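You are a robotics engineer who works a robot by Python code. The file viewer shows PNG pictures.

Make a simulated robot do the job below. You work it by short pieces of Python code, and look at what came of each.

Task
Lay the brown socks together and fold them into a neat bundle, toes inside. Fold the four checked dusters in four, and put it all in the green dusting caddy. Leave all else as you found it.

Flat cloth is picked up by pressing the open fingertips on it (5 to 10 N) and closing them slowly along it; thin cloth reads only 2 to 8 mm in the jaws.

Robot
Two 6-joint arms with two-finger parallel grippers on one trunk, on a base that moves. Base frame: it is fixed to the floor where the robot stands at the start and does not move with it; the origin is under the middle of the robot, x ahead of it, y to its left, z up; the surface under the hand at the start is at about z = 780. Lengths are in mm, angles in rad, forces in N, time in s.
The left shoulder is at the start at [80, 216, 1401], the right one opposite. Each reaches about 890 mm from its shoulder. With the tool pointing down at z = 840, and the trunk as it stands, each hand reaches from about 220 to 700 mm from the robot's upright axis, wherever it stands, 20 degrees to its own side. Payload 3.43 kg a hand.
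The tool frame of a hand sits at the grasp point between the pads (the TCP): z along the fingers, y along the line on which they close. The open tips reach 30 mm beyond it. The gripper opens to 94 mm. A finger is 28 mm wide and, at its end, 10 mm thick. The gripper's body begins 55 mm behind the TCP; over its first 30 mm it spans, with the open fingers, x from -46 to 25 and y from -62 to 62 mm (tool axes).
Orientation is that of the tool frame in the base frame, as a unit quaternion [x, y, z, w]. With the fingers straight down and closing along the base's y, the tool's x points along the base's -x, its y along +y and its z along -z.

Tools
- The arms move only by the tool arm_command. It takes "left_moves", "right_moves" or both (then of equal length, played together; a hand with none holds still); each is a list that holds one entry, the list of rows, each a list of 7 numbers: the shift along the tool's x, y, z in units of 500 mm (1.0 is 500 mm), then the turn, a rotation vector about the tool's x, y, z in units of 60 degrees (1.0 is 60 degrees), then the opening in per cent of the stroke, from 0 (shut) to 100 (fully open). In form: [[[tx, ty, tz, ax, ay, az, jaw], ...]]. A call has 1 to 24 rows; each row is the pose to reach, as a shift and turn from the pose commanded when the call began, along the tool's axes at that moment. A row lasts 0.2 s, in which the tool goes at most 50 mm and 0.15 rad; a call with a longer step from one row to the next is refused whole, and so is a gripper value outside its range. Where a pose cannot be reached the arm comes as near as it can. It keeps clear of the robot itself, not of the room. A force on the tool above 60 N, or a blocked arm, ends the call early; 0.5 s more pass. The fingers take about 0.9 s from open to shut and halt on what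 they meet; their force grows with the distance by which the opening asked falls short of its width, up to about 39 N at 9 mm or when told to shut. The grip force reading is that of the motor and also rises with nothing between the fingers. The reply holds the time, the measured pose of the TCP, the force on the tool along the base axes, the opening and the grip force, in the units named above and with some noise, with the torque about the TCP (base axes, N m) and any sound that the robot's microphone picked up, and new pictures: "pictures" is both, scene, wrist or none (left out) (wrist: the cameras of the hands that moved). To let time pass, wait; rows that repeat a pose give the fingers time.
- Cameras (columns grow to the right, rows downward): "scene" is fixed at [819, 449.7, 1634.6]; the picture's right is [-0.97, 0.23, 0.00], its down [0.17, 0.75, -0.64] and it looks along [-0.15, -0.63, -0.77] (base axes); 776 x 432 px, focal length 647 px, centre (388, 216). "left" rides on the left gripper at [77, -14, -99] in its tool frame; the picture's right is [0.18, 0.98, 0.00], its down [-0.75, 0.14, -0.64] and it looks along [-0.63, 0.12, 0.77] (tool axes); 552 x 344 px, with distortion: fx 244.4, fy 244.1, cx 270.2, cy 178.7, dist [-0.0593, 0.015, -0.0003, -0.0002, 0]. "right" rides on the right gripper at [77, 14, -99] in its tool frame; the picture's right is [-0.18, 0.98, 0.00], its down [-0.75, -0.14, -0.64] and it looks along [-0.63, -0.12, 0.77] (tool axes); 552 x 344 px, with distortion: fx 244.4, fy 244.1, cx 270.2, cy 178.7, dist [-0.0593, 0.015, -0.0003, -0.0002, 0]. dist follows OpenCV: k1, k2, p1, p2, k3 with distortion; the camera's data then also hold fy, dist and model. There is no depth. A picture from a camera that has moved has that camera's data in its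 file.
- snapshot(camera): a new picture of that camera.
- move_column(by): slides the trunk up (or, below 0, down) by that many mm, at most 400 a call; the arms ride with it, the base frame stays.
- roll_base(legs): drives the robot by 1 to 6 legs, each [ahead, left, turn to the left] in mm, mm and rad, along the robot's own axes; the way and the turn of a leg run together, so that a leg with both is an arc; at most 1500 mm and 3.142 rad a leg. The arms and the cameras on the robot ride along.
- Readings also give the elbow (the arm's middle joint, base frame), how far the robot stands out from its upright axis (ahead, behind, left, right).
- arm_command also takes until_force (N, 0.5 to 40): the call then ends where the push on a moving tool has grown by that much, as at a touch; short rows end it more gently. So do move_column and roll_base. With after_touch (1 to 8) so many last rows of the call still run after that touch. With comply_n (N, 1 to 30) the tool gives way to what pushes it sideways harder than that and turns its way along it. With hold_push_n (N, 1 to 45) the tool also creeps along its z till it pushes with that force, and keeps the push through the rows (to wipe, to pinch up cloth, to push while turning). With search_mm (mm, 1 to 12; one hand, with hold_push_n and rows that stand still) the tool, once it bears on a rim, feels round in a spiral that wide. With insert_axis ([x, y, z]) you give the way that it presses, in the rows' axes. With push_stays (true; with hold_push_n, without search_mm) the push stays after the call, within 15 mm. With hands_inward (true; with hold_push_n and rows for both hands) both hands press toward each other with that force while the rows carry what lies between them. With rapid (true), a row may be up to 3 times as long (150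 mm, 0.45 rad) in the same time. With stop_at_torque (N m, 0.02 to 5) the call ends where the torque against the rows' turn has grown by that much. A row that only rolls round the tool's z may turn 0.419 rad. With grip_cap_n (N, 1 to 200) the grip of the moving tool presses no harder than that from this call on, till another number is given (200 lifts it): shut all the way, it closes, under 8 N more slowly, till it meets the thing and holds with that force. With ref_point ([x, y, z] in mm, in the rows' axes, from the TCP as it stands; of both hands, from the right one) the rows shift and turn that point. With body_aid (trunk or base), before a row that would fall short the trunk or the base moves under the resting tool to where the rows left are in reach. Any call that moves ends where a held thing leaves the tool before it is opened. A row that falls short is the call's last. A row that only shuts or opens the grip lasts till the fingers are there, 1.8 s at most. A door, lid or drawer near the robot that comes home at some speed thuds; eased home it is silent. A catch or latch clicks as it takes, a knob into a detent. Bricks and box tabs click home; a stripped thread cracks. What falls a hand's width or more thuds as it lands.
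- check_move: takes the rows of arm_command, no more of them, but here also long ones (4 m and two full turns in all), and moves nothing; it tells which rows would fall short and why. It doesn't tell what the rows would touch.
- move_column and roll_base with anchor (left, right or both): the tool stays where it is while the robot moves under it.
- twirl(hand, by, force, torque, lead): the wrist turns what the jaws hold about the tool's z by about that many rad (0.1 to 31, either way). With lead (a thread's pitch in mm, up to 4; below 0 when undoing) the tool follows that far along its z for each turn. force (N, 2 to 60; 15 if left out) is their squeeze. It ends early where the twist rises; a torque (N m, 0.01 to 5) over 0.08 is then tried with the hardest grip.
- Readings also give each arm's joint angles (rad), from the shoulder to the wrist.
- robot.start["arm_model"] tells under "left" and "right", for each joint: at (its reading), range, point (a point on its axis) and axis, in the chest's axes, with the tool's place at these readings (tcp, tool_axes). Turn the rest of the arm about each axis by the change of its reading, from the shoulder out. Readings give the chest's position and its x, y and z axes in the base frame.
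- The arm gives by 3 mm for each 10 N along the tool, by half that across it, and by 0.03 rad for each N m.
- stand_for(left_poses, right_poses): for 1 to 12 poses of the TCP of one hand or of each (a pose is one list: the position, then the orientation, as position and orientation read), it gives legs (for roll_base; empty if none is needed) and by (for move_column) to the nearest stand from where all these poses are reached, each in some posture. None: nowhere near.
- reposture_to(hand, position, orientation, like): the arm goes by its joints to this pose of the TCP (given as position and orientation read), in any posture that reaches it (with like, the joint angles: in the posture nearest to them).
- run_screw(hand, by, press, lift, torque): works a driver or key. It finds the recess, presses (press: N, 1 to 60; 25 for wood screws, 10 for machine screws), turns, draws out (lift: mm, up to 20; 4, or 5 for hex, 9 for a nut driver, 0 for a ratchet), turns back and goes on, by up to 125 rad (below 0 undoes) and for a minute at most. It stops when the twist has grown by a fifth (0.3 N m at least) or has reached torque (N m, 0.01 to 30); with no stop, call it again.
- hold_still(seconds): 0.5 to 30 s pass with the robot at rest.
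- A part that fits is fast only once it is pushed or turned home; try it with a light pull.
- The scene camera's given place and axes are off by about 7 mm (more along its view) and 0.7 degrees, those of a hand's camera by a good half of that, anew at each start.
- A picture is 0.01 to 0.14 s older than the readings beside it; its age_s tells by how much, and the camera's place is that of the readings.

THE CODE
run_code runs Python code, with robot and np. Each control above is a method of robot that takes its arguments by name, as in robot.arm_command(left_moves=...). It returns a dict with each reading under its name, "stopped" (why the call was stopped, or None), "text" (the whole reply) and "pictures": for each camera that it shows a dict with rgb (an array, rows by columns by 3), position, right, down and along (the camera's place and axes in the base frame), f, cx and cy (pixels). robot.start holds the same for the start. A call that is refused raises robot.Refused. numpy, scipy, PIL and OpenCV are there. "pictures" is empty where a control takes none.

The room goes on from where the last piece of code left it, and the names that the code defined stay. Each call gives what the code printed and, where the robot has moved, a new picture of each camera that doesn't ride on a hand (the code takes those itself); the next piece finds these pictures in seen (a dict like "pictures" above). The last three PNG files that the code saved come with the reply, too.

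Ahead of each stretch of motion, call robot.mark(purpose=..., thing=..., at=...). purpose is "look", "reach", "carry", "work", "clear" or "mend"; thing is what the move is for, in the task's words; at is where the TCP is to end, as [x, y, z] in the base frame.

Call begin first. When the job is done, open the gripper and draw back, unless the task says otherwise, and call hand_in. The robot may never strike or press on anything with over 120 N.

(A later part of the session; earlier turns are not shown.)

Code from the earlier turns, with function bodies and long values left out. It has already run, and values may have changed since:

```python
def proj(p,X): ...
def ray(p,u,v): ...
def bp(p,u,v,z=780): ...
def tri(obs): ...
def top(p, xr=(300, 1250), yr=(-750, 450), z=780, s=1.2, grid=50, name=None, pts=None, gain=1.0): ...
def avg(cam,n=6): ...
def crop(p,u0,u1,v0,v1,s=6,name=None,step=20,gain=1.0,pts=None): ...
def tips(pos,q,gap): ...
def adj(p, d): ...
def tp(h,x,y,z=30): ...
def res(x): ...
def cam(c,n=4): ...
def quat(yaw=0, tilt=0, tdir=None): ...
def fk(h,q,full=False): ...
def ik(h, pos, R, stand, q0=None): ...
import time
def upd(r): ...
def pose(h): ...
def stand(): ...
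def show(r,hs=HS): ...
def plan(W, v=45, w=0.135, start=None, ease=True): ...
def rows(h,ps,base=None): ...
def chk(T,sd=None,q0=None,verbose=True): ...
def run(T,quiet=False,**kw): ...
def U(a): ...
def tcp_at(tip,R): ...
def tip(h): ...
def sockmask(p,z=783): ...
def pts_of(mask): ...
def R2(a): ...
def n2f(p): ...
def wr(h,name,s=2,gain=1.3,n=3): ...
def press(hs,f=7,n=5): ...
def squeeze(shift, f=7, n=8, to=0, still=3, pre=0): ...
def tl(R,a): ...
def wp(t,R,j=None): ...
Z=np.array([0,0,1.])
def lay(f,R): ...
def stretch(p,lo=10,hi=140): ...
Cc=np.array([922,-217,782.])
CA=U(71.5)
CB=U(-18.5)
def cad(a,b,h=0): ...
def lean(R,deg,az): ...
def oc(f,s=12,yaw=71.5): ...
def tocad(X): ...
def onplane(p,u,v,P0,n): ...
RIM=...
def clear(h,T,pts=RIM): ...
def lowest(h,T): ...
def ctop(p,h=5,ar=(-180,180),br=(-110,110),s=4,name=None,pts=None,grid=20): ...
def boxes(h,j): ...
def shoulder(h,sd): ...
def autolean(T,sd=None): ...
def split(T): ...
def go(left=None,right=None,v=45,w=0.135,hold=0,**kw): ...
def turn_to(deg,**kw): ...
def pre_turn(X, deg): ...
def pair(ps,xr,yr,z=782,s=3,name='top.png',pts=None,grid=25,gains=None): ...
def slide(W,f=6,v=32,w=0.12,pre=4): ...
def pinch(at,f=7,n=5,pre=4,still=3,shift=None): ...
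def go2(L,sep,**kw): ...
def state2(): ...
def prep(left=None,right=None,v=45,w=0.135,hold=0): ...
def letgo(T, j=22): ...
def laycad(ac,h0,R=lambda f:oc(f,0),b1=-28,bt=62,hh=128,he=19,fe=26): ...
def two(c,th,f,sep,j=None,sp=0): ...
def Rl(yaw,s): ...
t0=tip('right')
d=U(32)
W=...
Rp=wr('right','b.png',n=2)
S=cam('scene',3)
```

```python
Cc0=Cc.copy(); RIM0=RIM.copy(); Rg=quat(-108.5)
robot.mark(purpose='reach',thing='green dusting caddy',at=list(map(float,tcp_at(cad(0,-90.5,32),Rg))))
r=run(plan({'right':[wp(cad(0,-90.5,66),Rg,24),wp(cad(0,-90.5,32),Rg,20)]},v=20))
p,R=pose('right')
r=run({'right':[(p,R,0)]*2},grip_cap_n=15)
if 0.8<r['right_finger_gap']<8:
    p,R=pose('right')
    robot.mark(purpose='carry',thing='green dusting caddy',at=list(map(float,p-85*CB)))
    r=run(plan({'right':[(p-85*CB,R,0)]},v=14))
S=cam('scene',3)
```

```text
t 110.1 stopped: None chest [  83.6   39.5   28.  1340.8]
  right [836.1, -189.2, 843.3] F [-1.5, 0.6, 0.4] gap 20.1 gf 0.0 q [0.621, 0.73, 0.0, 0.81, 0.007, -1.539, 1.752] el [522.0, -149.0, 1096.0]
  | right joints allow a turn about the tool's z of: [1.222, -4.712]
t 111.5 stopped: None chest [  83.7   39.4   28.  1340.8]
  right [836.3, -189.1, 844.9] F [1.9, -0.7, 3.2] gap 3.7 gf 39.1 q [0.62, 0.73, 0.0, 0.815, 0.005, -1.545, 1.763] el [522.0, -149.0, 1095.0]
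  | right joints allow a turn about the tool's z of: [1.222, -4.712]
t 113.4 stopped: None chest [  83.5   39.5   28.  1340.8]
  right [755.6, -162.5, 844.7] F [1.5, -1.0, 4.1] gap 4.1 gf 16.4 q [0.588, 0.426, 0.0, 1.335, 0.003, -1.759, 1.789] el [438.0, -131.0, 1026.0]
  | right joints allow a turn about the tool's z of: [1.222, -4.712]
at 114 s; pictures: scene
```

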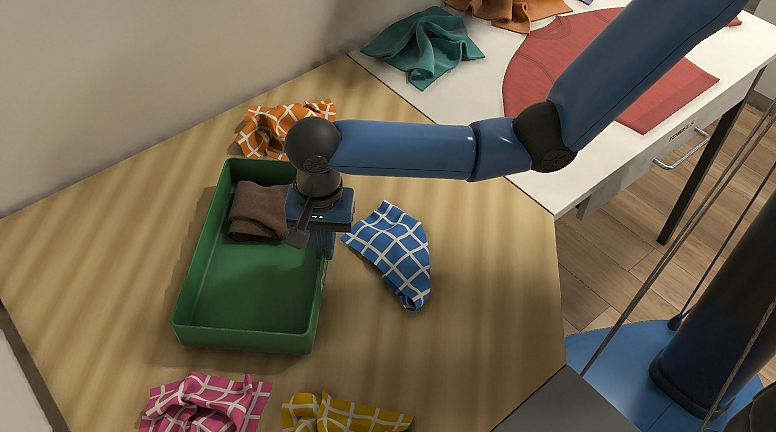

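```python
def rimfit(p,guess,name='a.png'):
    pts=[proj(p,guess+a*CA+b*CB+60*Z) for a in(-163,163) for b in(-95,95)]
    crop(p,150,360,140,370,s=4,name=name,pts=pts,gain=1.4)
Cc=Cc0-85*CB+2*CB; RIM=RIM0+(Cc-Cc0); rimfit(S,Cc)
top(S,(540,780),(-300,-20),z=783,s=3.5,name='top.png',gain=1.2,grid=25)
```

```text
at 114 s; pictures: a.png, top.png
```

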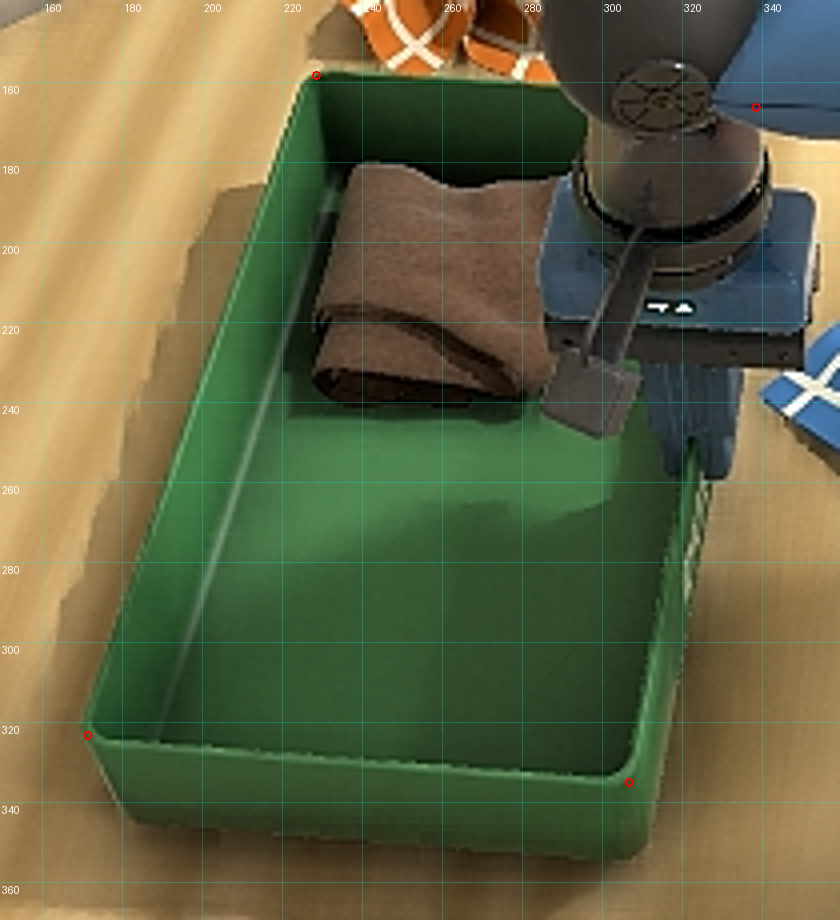

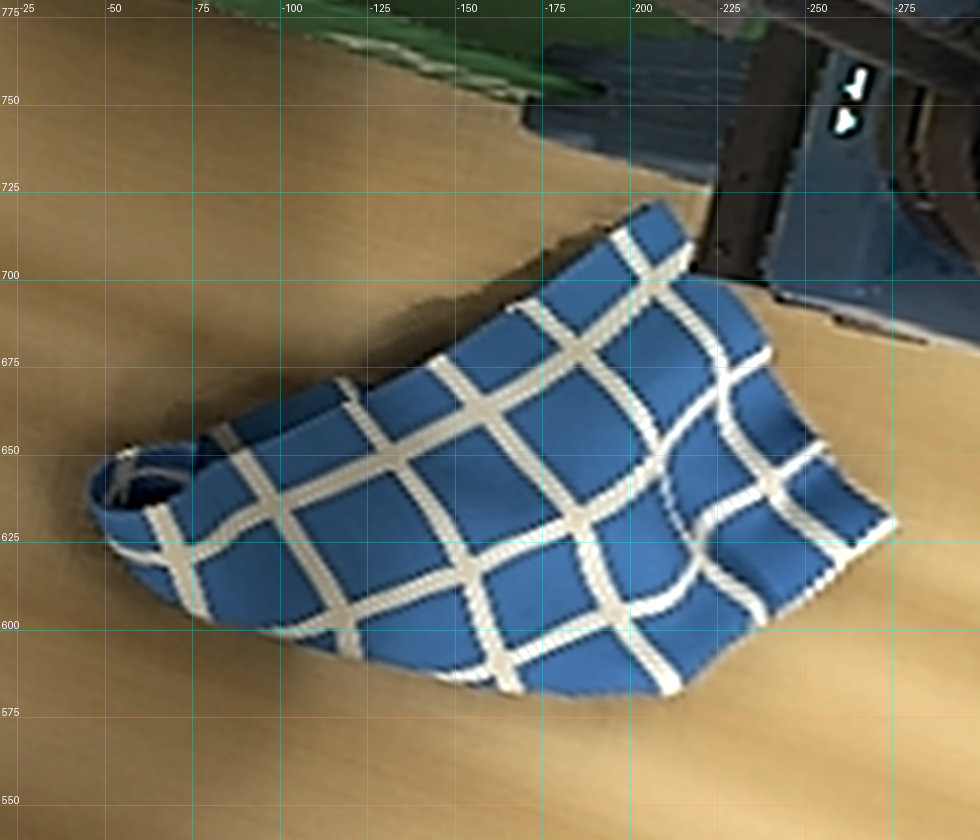

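```python
p,R=pose('right'); g=np.array([697,-204,0.])
robot.mark(purpose='mend',thing='blue checked duster',at=list(map(float,g+817*Z)))
T=plan({'right':[(p+42*Z,R,26),(g+[8,5,880],quat(-106),28),(g+818*Z,quat(-105),28)]},v=[22,30,22])
print(clear('right',T['right'][3:]))
r=run(letgo(T,24),grip_cap_n=200)
r=pinch({'right':g+815*Z},f=7,n=3,pre=4,still=3)
Rp=wr('right','b.png',n=2)
```

```text
(65.9, 'body', 5)
t 117.5 stopped: None chest [  83.5   39.4   28.  1340.8]
  right [696.5, -204.1, 816.6] F [-2.0, 1.3, 0.5] gap 26.9 gf 0.1 q [0.691, 0.265, 0.0, 1.485, 0.0, -1.751, 1.63] el [384.0, -140.0, 1001.0]
  | right joints allow a turn about the tool's z of: [1.222, -4.538]
t 124.8 stopped: None chest [  82.4   39.9   28.  1340.8]
  right [696.6, -203.6, 814.3] F [-1.4, 0.4, 7.0] gap 2.4 gf 19.6 q [0.689, 0.267, 0.0, 1.475, -0.002, -1.74, 1.632] el [384.0, -140.0, 1001.0]
  | right joints allow a turn about the tool's z of: [1.222, -4.538]
at 125 s; pictures: scene, b.png
```

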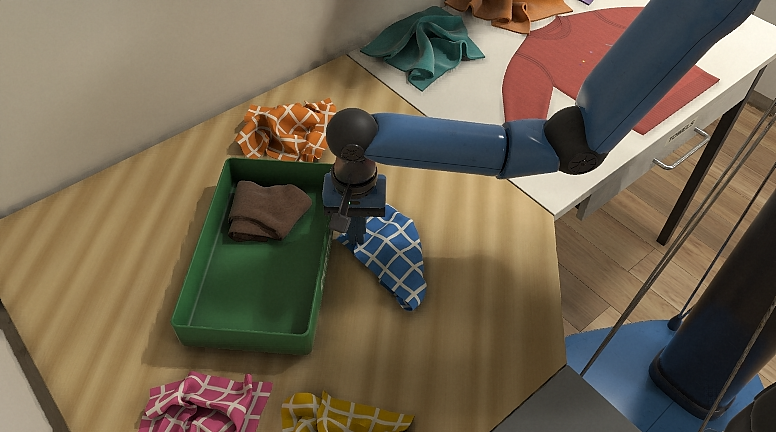

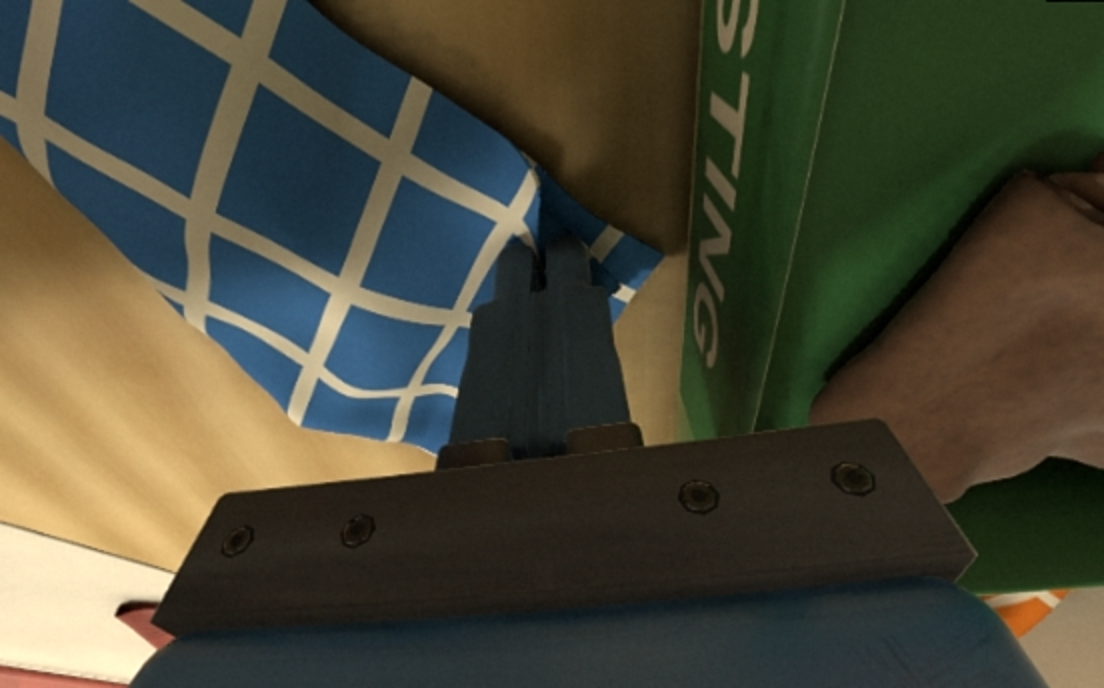

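```python
t0=tip('right')
Wh=wp([690,-40,1135],lean(quat(-95),52,10))
robot.mark(purpose='mend',thing='blue checked duster',at=list(map(float,Wh[0])))
r=go(right=[wp(t0+[-12,5,60],quat(-105,4,-10)),wp(t0+[-25,60,190],lean(quat(-100),25,0)),Wh],v=[25,40,40],w=0.12)
turn_to(-13)
time.sleep(2)
Rp=wr('right','b.png',n=1);S=cam('scene',1);Lp=wr('left','a.png',n=1)
```

```text
right extra tilt [ 7. 10. 12. 14. 17. 20. 22. 24. 27. 30. 32. 32.]
right 16 rows; worst ik 0.0 at 15 last 0.0 min elbow z 977 max dq 0.17 end q [ 0.33 -0.26  0.    2.54  0.02 -0.81  1.81]
   right rim (88.7, 'body', 0) low (861.8, 'carr', 0)
t 128.4 stopped: None chest [  83.7   39.6   28.  1340.8]
  right [661.3, -45.5, 1136.0] F [0.1, 0.9, -1.1] gap 2.4 gf 19.6 q [0.332, -0.264, 0.0, 2.538, 0.021, -0.812, 1.815] el [197.0, -123.0, 981.0]
  | right joints allow a turn about the tool's z of: [1.047, -4.712]
t 130.6 stopped: None chest [  83.3   38.7  -12.1 1340.8]
  left [563.3, 28.6, 910.5] F [0.0, -0.9, -0.3] gap 41.1 gf 0.1 q [-0.316, 0.105, 0.0, 1.99, -0.014, -1.883, -0.744] el [271.0, 196.0, 984.0]
  right [469.9, -398.7, 1135.5] F [-0.8, 0.9, -0.3] gap 2.4 gf 18.4 q [0.335, -0.265, 0.0, 2.536, 0.028, -0.81, 1.81] el [66.0, -158.0, 981.0]
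at 133 s; pictures: scene, b.png, a.png
```

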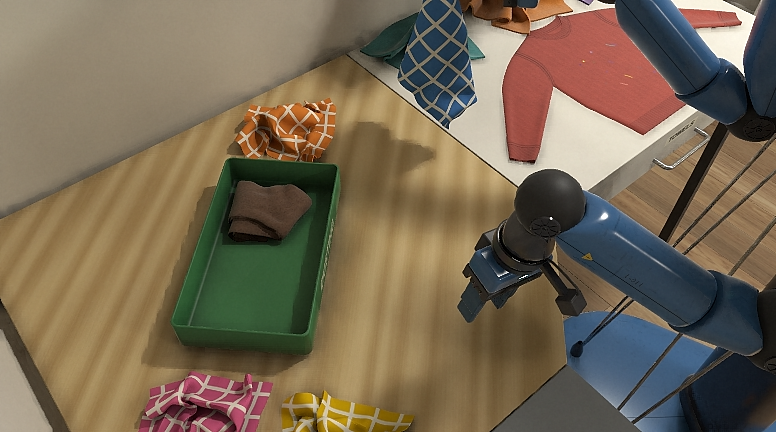

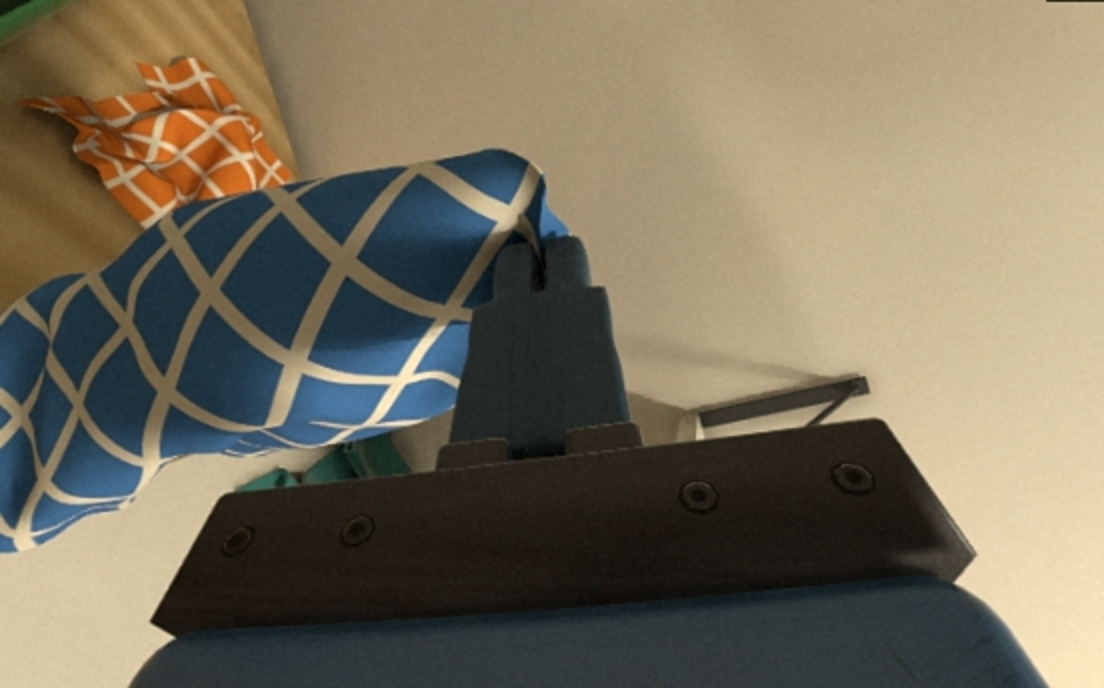

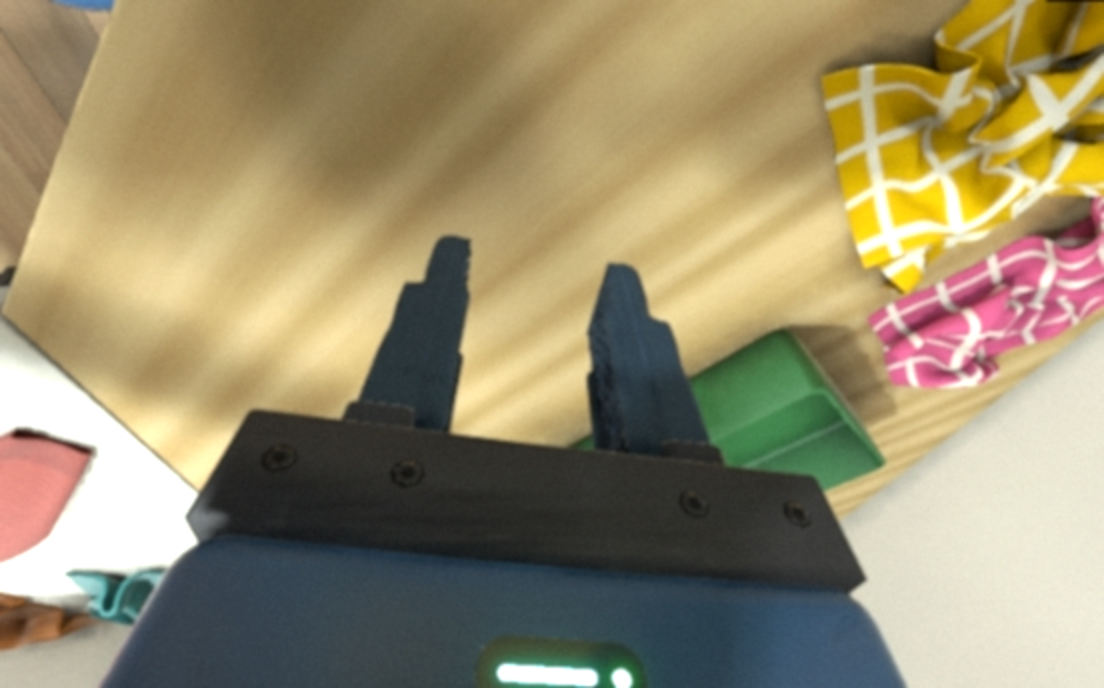

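```python
S=cam('scene',4);t0=tip('right');print(t0,pose('right')[1].as_matrix())
crop(S,370,520,0,170,s=6,name='a.png',gain=1.4,pts=[proj(S,np.r_[t0[:2],z]) for z in range(780,1000,40)])
```

```text
[ 495.69 -413.69 1132.29] [[ 0.51 -0.04  0.86]
 [ 0.82 -0.28 -0.5 ]
 [ 0.26  0.96 -0.11]]
at 136 s; pictures: a.png
```

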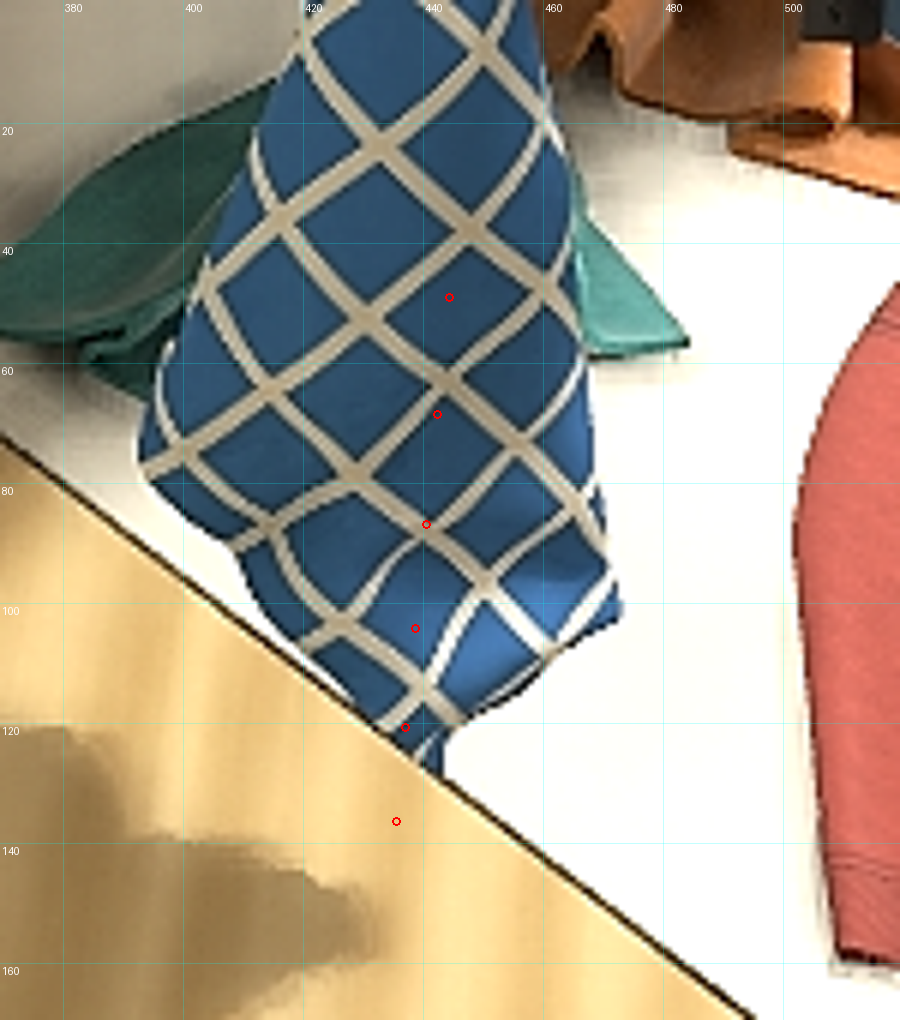

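```python
R0_=pose('right')[1]
WR=[wp([520,-385,1145],lean(quat(-135),78,-28)),wp([550,-315,1085],lean(quat(-138),62,-25)),wp([565,-190,950],lean(quat(-140),34,-25)),wp([575,-80,835],lean(quat(-140),20,-60)),wp([585,-15,800],lean(quat(-138),20,-70)),wp([605,65,793],lean(quat(-134),22,-75))]
pl,Rl_=pose('left')
WL=[(pl+[-10,20,0],None,None),(pl+[-30,70,0],None,None),wp([490,220,885],quat(-50,14,0)),wp([470,290,885],quat(-45,16,10)),(None,None,None),(None,None,None)]
robot.mark(purpose='mend',thing='blue checked duster',at=list(map(float,WR[-1][0])))
r=go(left=WL,right=WR,v=[30,35,35,35,30,28],w=0.13)
S=cam('scene',3);Rp=wr('right','b.png',n=1)
```

```text
right extra tilt [ 4.  6.  5.  8. 10. 12. 15. 18. 20. 22. 25. 28. 30. 32. 35. 38. 40. 42. 45. 48. 50.]
left 21 rows; worst ik 0.0 at 7 last 0.0 min elbow z 977 max dq 0.08 end q [ 0.44 -0.35  0.    2.43  0.01 -1.8  -1.01]
right 21 rows; worst ik 47.8 at 20 last 47.8 min elbow z 977 max dq 0.18 end q [-0.78  0.11  0.    1.52 -0.32 -0.92  2.98]
   left rim (288.9, 'fing', 0) low (936.3, 'carr', 20)
   right rim (257.5, 'fing', 12) low (805.5, 'body', 20)
Traceback (most recent call last):
  File "code56", line 7, in <module>
    r=go(left=WL,right=WR,v=[30,35,35,35,30,28],w=0.13)
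  File "code31", line 43, in go
    def go(left=None,right=None,v=45,w=0.135,hold=0,**kw): return run(prep(left,right,v,w,hold),**kw)
                                                                      ~~~~^^^^^^^^^^^^^^^^^^^^^
  File "code41", line 3, in prep
    T=_prep0(left,right,v,w,hold)
  File "code31", line 41, in prep
    if not ok: raise RuntimeError('path refused by my check')
               ^^^^^^^^^^^^^^^^^^^^^^^^^^^^^^^^^^^^^^^^^^^^^^
RuntimeError: path refused by my check
at 136 s; pictures: none, as the robot has not moved
```

```python
WR=[wp([520,-385,1145],lean(quat(-135),82,-28)),wp([555,-315,1085],lean(quat(-138),66,-22)),wp([580,-190,950],lean(quat(-138),34,-15)),wp([595,-80,835],lean(quat(-134),14,-30)),wp([598,-15,800],lean(quat(-130),12,-45)),wp([600,62,792],lean(quat(-126),14,-45))]
r=go(left=WL,right=WR,v=[30,35,35,35,30,28],w=0.13)
S=cam('scene',3);Rp=wr('right','b.png',n=1)
```

```text
right extra tilt [2. 2. 0. 0. 0. 0. 0. 0. 0. 0. 0. 0. 0. 0. 0. 0. 0. 0. 0. 0.]
left 21 rows; worst ik 0.0 at 2 last 0.0 min elbow z 977 max dq 0.08 end q [ 0.44 -0.35  0.    2.43  0.01 -1.8  -1.01]
right 21 rows; worst ik 0.0 at 20 last 0.0 min elbow z 977 max dq 0.14 end q [-0.79  0.52  0.    1.09 -0.24 -1.56  2.78]
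   left rim (289.5, 'fing', 0) low (936.3, 'carr', 20)
   right rim (228.8, 'body', 15) low (850.9, 'carr', 20)
t 140.5 stopped: None chest [  83.7   39.6  -12.1 1340.8]
  left [462.0, 289.3, 913.4] F [-0.8, 0.2, -1.2] gap 41.1 gf 0.1 q [0.436, -0.351, 0.0, 2.433, 0.016, -1.806, -1.009] el [119.0, 213.0, 988.0]
  right [593.9, 68.5, 821.4] F [-1.5, 0.2, 0.4] gap 2.4 gf 18.7 q [-0.794, 0.518, 0.0, 1.096, -0.239, -1.566, 2.779] el [293.0, -72.0, 1044.0]
  | left joints allow a turn about the tool's z of: [1.92, -4.014] | right joints allow a turn about the tool's z of: [0.175, -5.76]
at 141 s; pictures: scene, b.png
```

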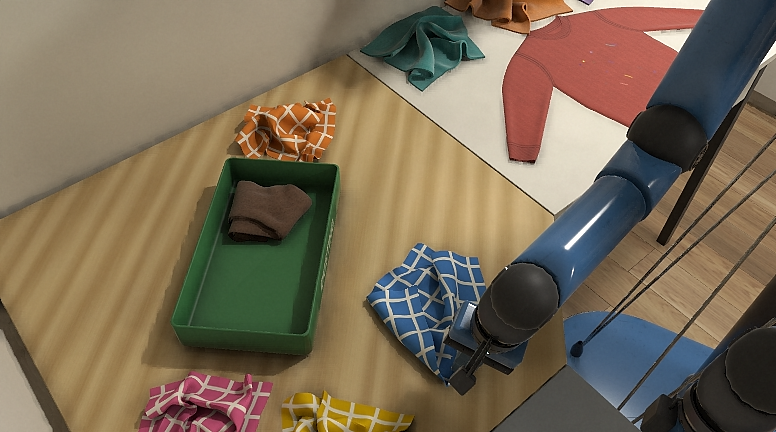

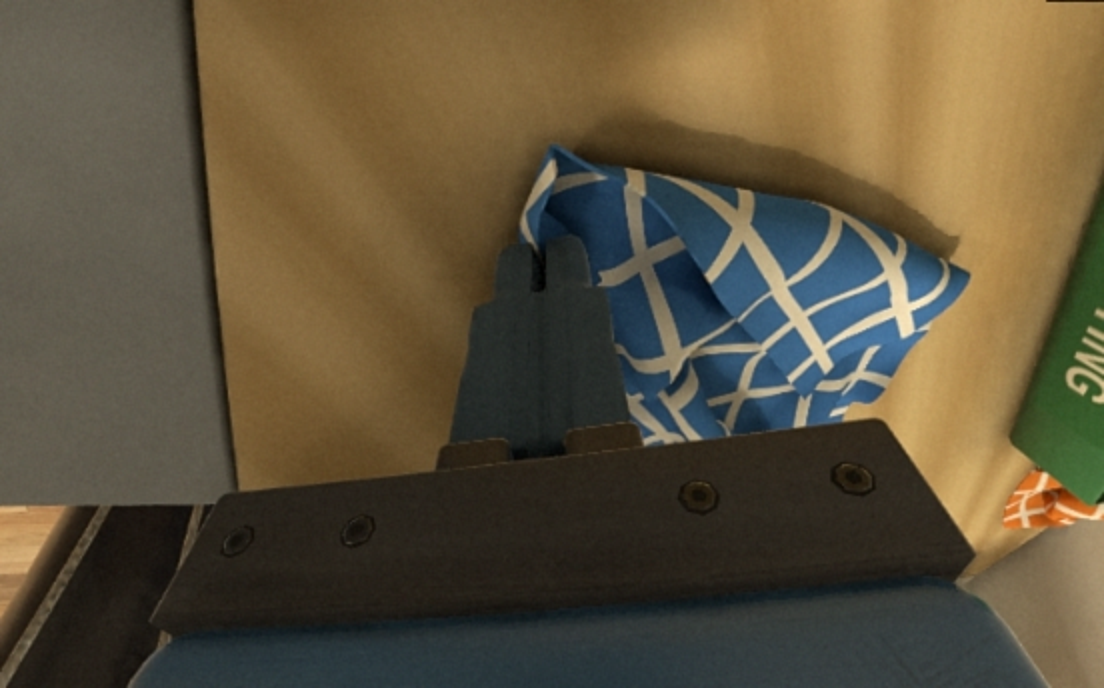

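```python
t0=tip('right');R0_=pose('right')[1]
W=[wp(t0+[-6,8,22],R0_,24),wp(t0+[-15,-10,75],lean(quat(-110),8,-20),28),wp([540,-250,880],lean(quat(-30),14,0),28)]
robot.mark(purpose='mend',thing='blue checked duster',at=list(map(float,W[-1][0])))
r=run(letgo(prep(right=W,v=[14,35,45],w=0.145),24))
S=cam('scene',4);Rp=wr('right','b.png',n=2);crop(S,340,540,220,410,s=6,name='c.png',gain=1.3,step=20);top(S,(440,740),(-240,120),z=785,s=3,name='top.png',gain=1.3,grid=25)
```

```text
right 15 rows; worst ik 0.0 at 4 last 0.0 min elbow z 985 max dq 0.24 end q [-0.04  0.11  0.    1.97  0.04 -1.84  0.37]
   right rim (241.6, 'fing', 14) low (855.8, 'carr', 0)
t 144.8 stopped: None chest [  83.5   39.4  -12.1 1340.8]
  right [533.0, -251.4, 907.3] F [-2.3, -0.8, 2.0] gap 28.2 gf 0.0 q [-0.035, 0.11, 0.0, 1.967, 0.052, -1.836, 0.365] el [192.0, -201.0, 985.0]
  | right joints allow a turn about the tool's z of: [2.618, -3.316]
at 145 s; pictures: scene, b.png, c.png, top.png
```

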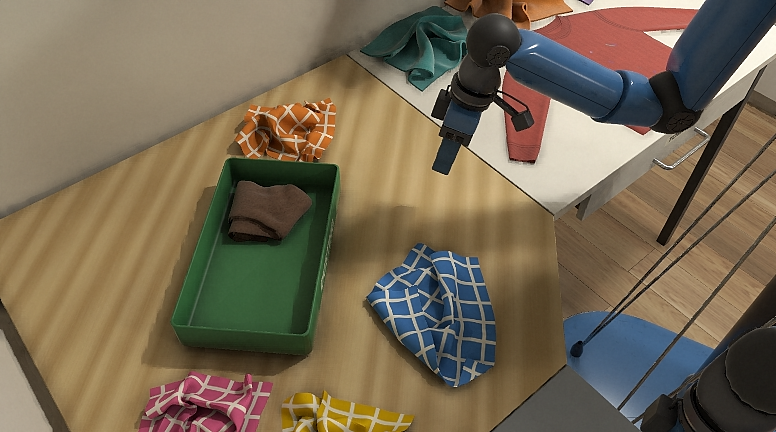

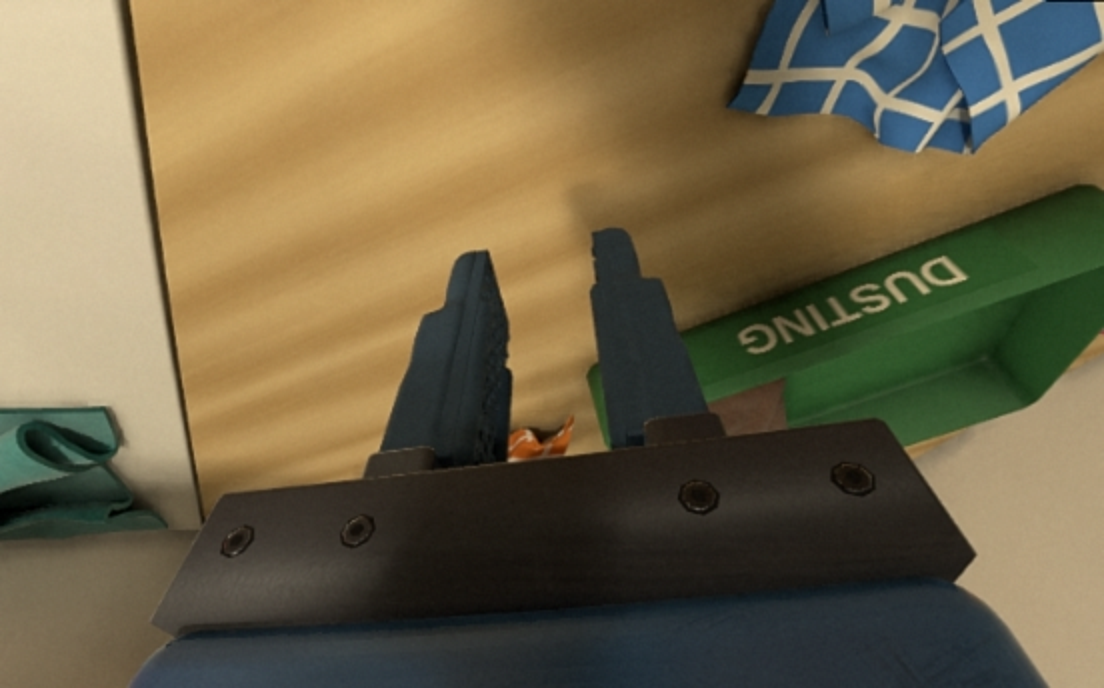

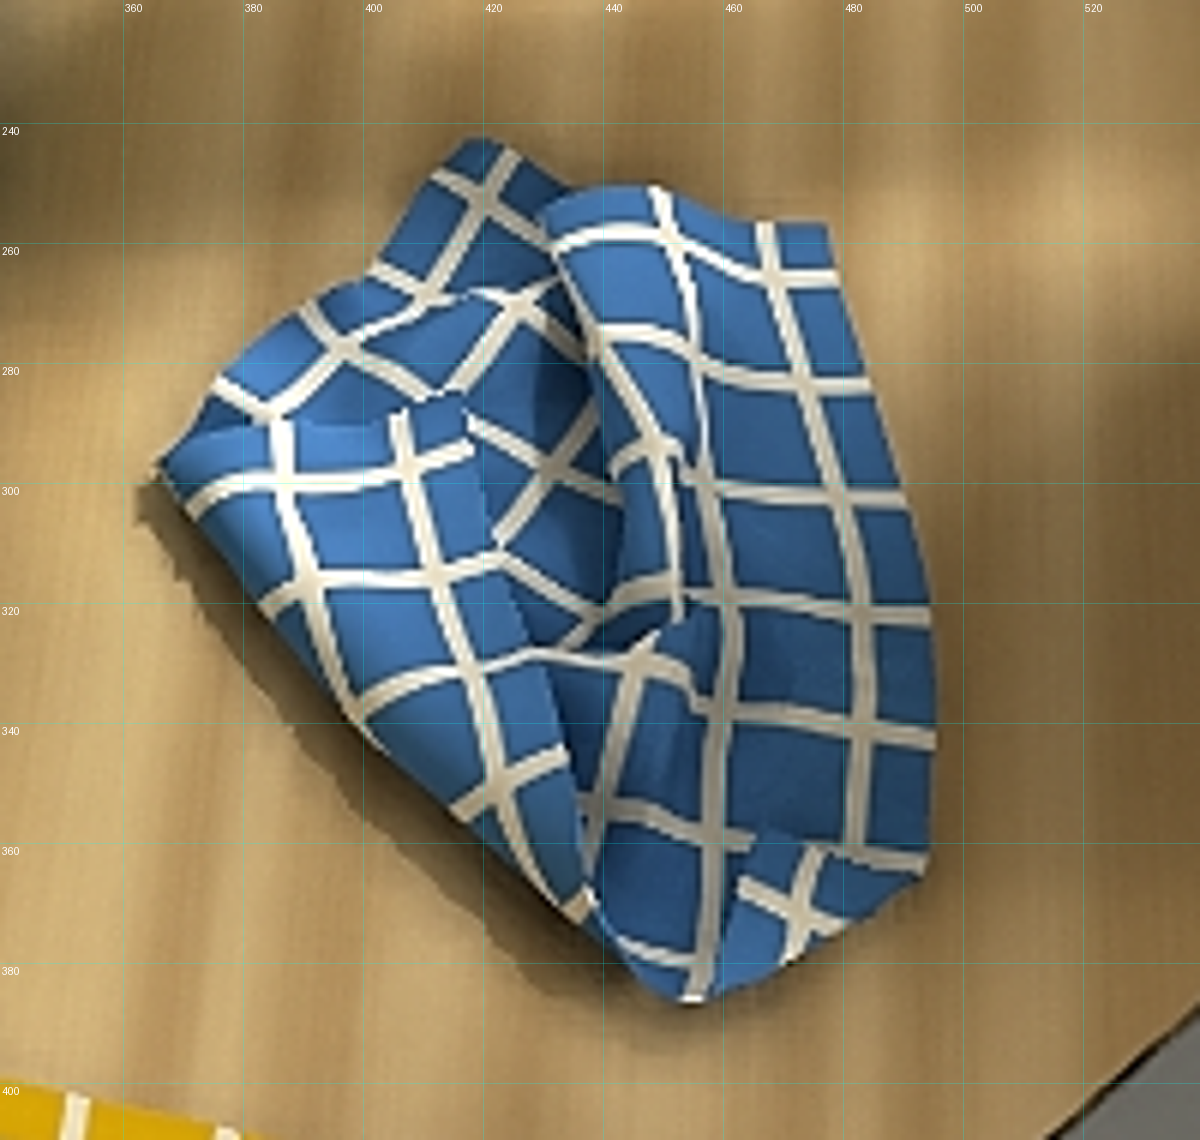

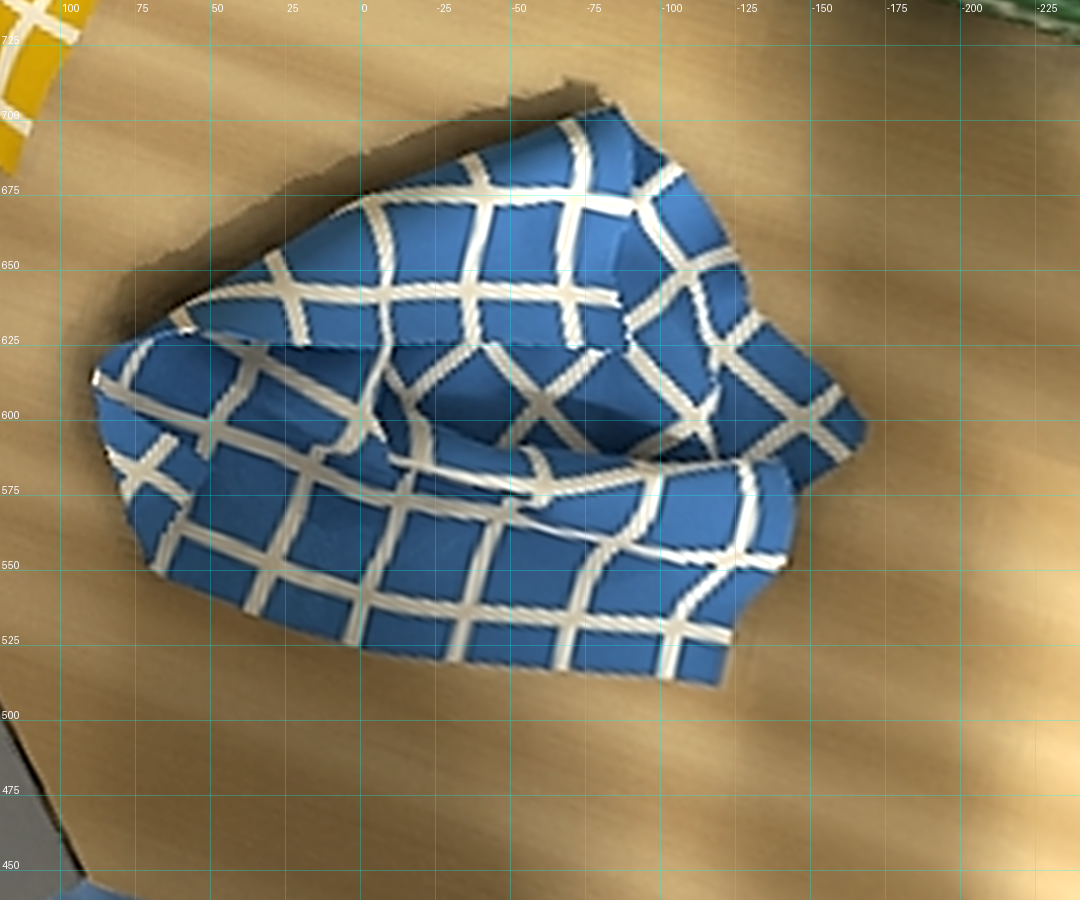

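```python
robot.mark(purpose='mend',thing='blue checked duster',at=[527,-103,816])
r=go(right=[([527,-112,850],quat(-5),10),([527,-104,816],quat(0),8)],left=[wp([560,170,870],quat(-50,8,-20),28),wp([600,100,860],quat(-55,5,-20),26)],v=[45,30])
z=pose('right')[0][2]
r=slide({'right':[([472,-132,z],quat(-8),None)]},v=18)
S=cam('scene',4);Lp=wr('left','b.png',n=2);pair([S,Lp],(450,740),(-230,110),z=785,s=2.2)
```

```text
left 8 rows; worst ik 0.0 at 2 last 0.0 min elbow z 977 max dq 0.11 end q [-0.12  0.16  0.    1.87  0.   -1.94 -0.63]
right 8 rows; worst ik 0.0 at 7 last 0.0 min elbow z 985 max dq 0.11 end q [-0.41  0.18  0.    1.6   0.   -1.78  0.2 ]
   left rim (287.6, 'fing', 7) low (924.2, 'carr', 7)
   right rim (250.6, 'fing', 0) low (854.0, 'carr', 7)
t 146.8 stopped: None chest [  83.5   39.5  -12.1 1340.8]
  left [598.1, 101.6, 890.6] F [-0.1, 0.6, -2.0] gap 26.9 gf 0.1 q [-0.117, 0.154, 0.0, 1.873, -0.003, -1.932, -0.63] el [294.0, 204.0, 989.0]
  right [527.2, -103.2, 816.2] F [-0.8, 1.1, 1.9] gap 9.9 gf 0.2 q [-0.415, 0.18, 0.0, 1.602, -0.003, -1.784, 0.208] el [216.0, -168.0, 991.0]
  | left joints allow a turn about the tool's z of: [2.269, -3.491] | right joints allow a turn about the tool's z of: [2.793, -3.142]
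right 9 rows; worst ik 0.0 at 6 last 0.0 min elbow z 979 max dq 0.05 end q [-0.37  0.02  0.    1.8   0.   -1.82  0.3 ]
t 149.1 stopped: None chest [  83.4   39.8  -12.1 1340.8]
  right [472.9, -131.8, 811.6] F [0.2, 0.5, 5.7] gap 7.1 gf 0.1 q [-0.367, 0.016, 0.0, 1.789, 0.002, -1.801, 0.293] el [159.0, -182.0, 979.0]
  | right joints allow a turn about the tool's z of: [2.618, -3.142]
at 149 s; pictures: scene, b.png, top.png
```

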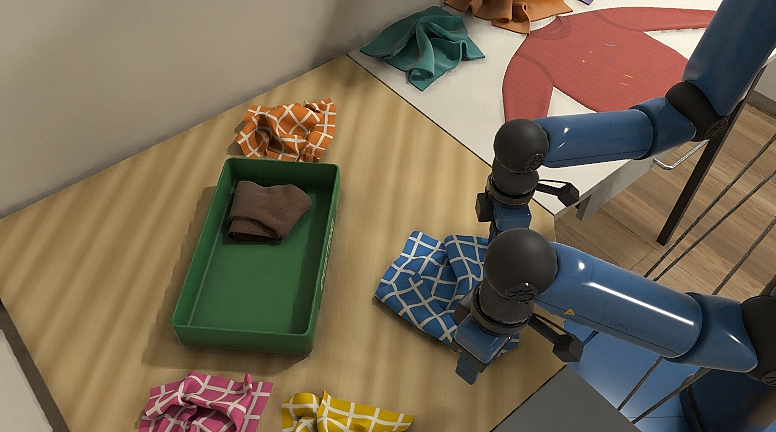

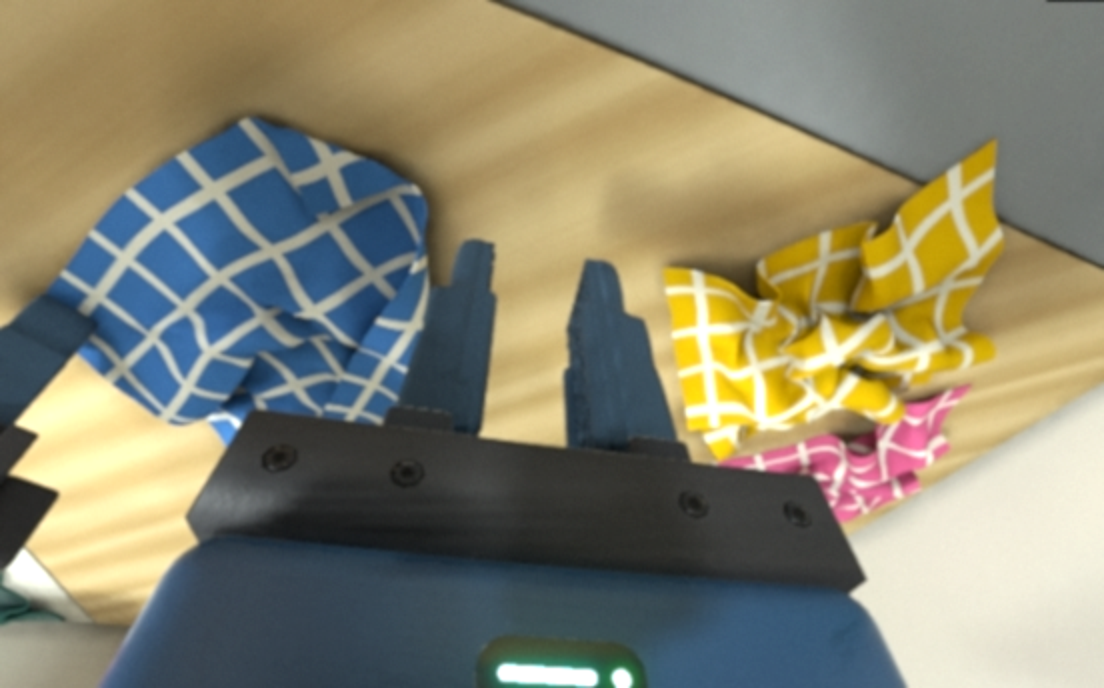

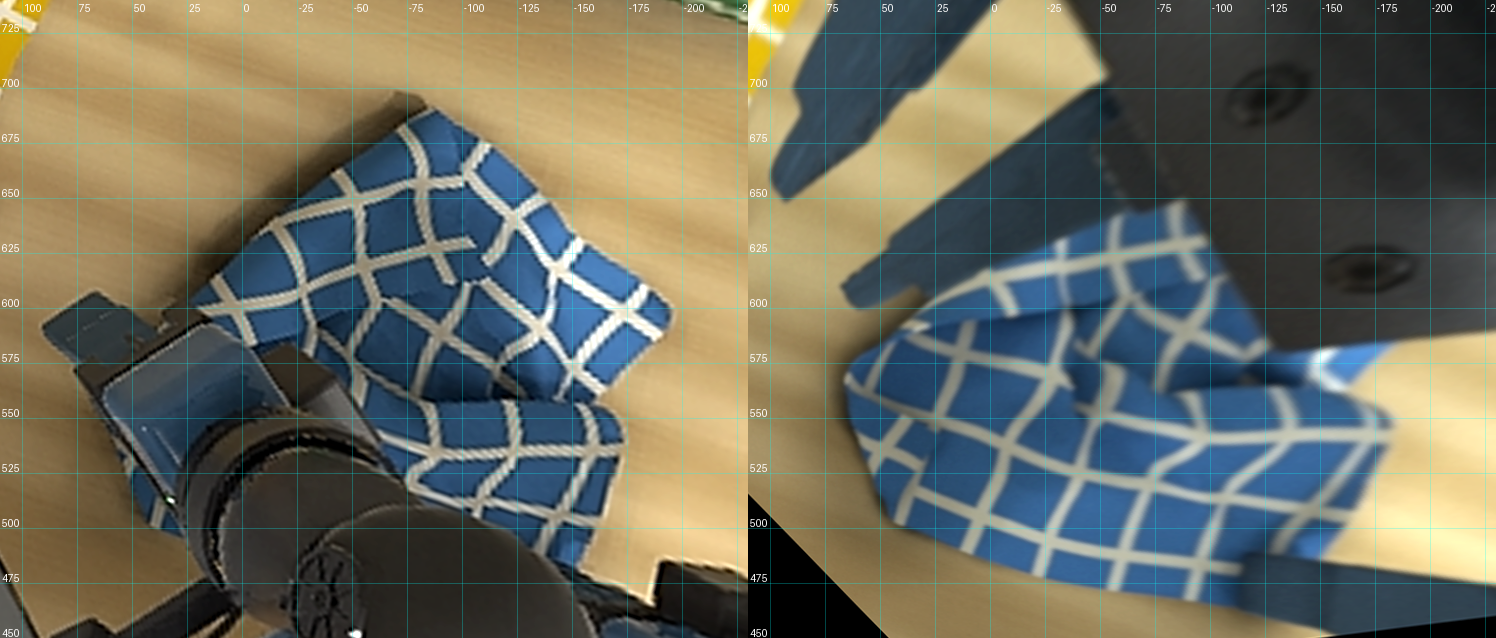

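```python
g=np.array([626,-84,0.])
robot.mark(purpose='mend',thing='blue checked duster',at=list(map(float,g+816*Z)))
r=go(left=[(g+[-3,12,850],quat(-34),27),(g+820*Z,quat(-31),27)],v=[45,20])
r=pinch({'left':g+816*Z},f=6,n=3,pre=4,still=2)
Lp=wr('left','b.png',n=2)
```

```text
left 7 rows; worst ik 0.0 at 4 last 0.0 min elbow z 992 max dq 0.17 end q [-0.44  0.5   0.    1.13  0.   -1.64  0.11]
   left rim (180.3, 'back', 6) low (858.0, 'carr', 6)
t 150.9 stopped: None chest [  83.2   39.7  -12.1 1340.8]
  left [626.3, -84.5, 819.7] F [0.1, -0.6, -0.7] gap 26.9 gf 0.0 q [-0.438, 0.51, 0.0, 1.121, 0.002, -1.639, 0.106] el [373.0, 107.0, 1043.0]
  | left joints allow a turn about the tool's z of: [2.967, -2.793]
t 153.7 stopped: None chest [  82.3   39.9  -12.1 1340.9]
  left [625.7, -84.3, 812.1] F [1.2, -1.0, 6.2] gap 1.7 gf 27.1 q [-0.436, 0.508, 0.0, 1.1, 0.005, -1.609, 0.106] el [373.0, 108.0, 1042.0]
  | left joints allow a turn about the tool's z of: [2.967, -2.793]
at 154 s; pictures: scene, b.png
```

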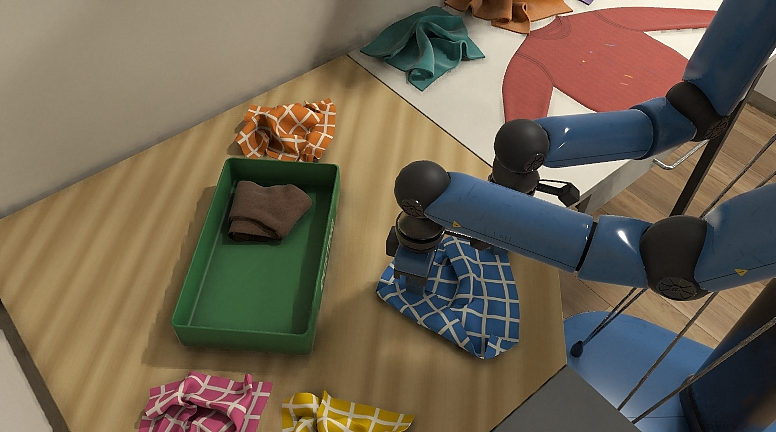

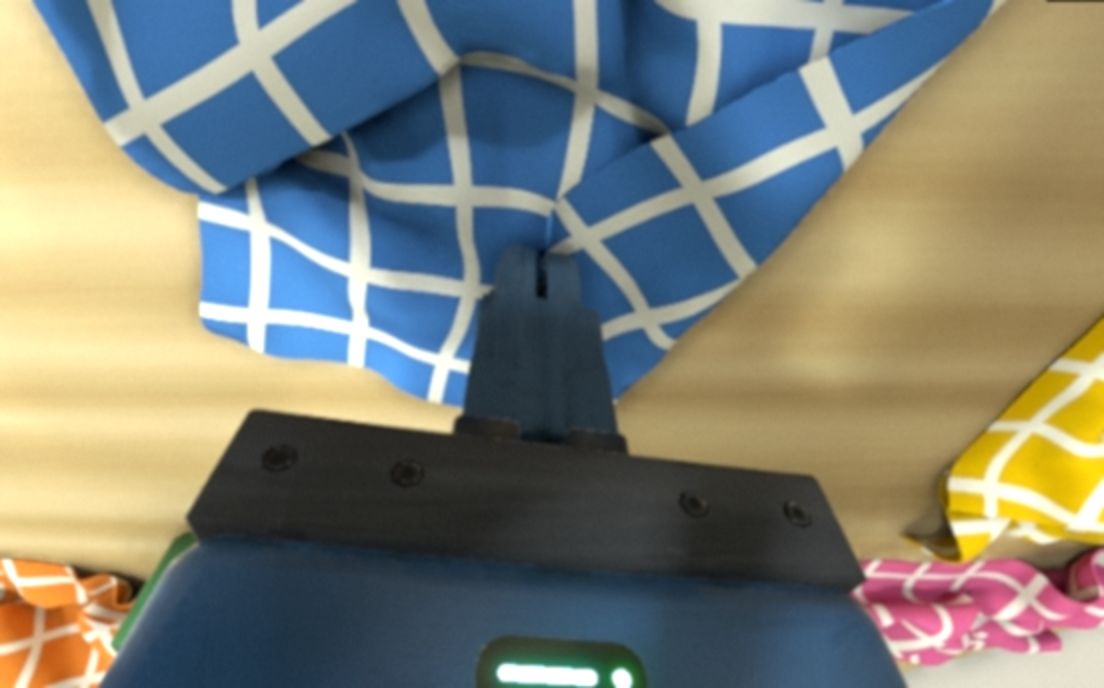

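```python
t0=tip('left')
W=[wp(t0+[6,6,28],quat(-31)),wp([672,-45,832],quat(-38)),wp([712,-20,808],quat(-45)),wp([732,-10,789],quat(-50))]
robot.mark(purpose='mend',thing='blue checked duster',at=list(map(float,W[-1][0])))
r=go(left=W,v=[15,22,20,12])
Lp=wr('left','b.png',n=2);S=cam('scene',3)
```

```text
left 11 rows; worst ik 0.0 at 9 last 0.0 min elbow z 1042 max dq 0.1 end q [-0.22  0.73  0.    0.73  0.   -1.46 -0.44]
   left rim (102.5, 'body', 10) low (857.0, 'carr', 10)
t 156.4 stopped: None chest [  83.    39.7  -12.1 1340.8]
  left [732.1, -9.6, 815.6] F [-0.2, -0.7, -0.7] gap 1.0 gf 24.7 q [-0.222, 0.73, 0.0, 0.721, 0.002, -1.454, -0.445] el [451.0, 121.0, 1096.0]
  | left joints allow a turn about the tool's z of: [2.443, -3.316]
at 156 s; pictures: scene, b.png
```

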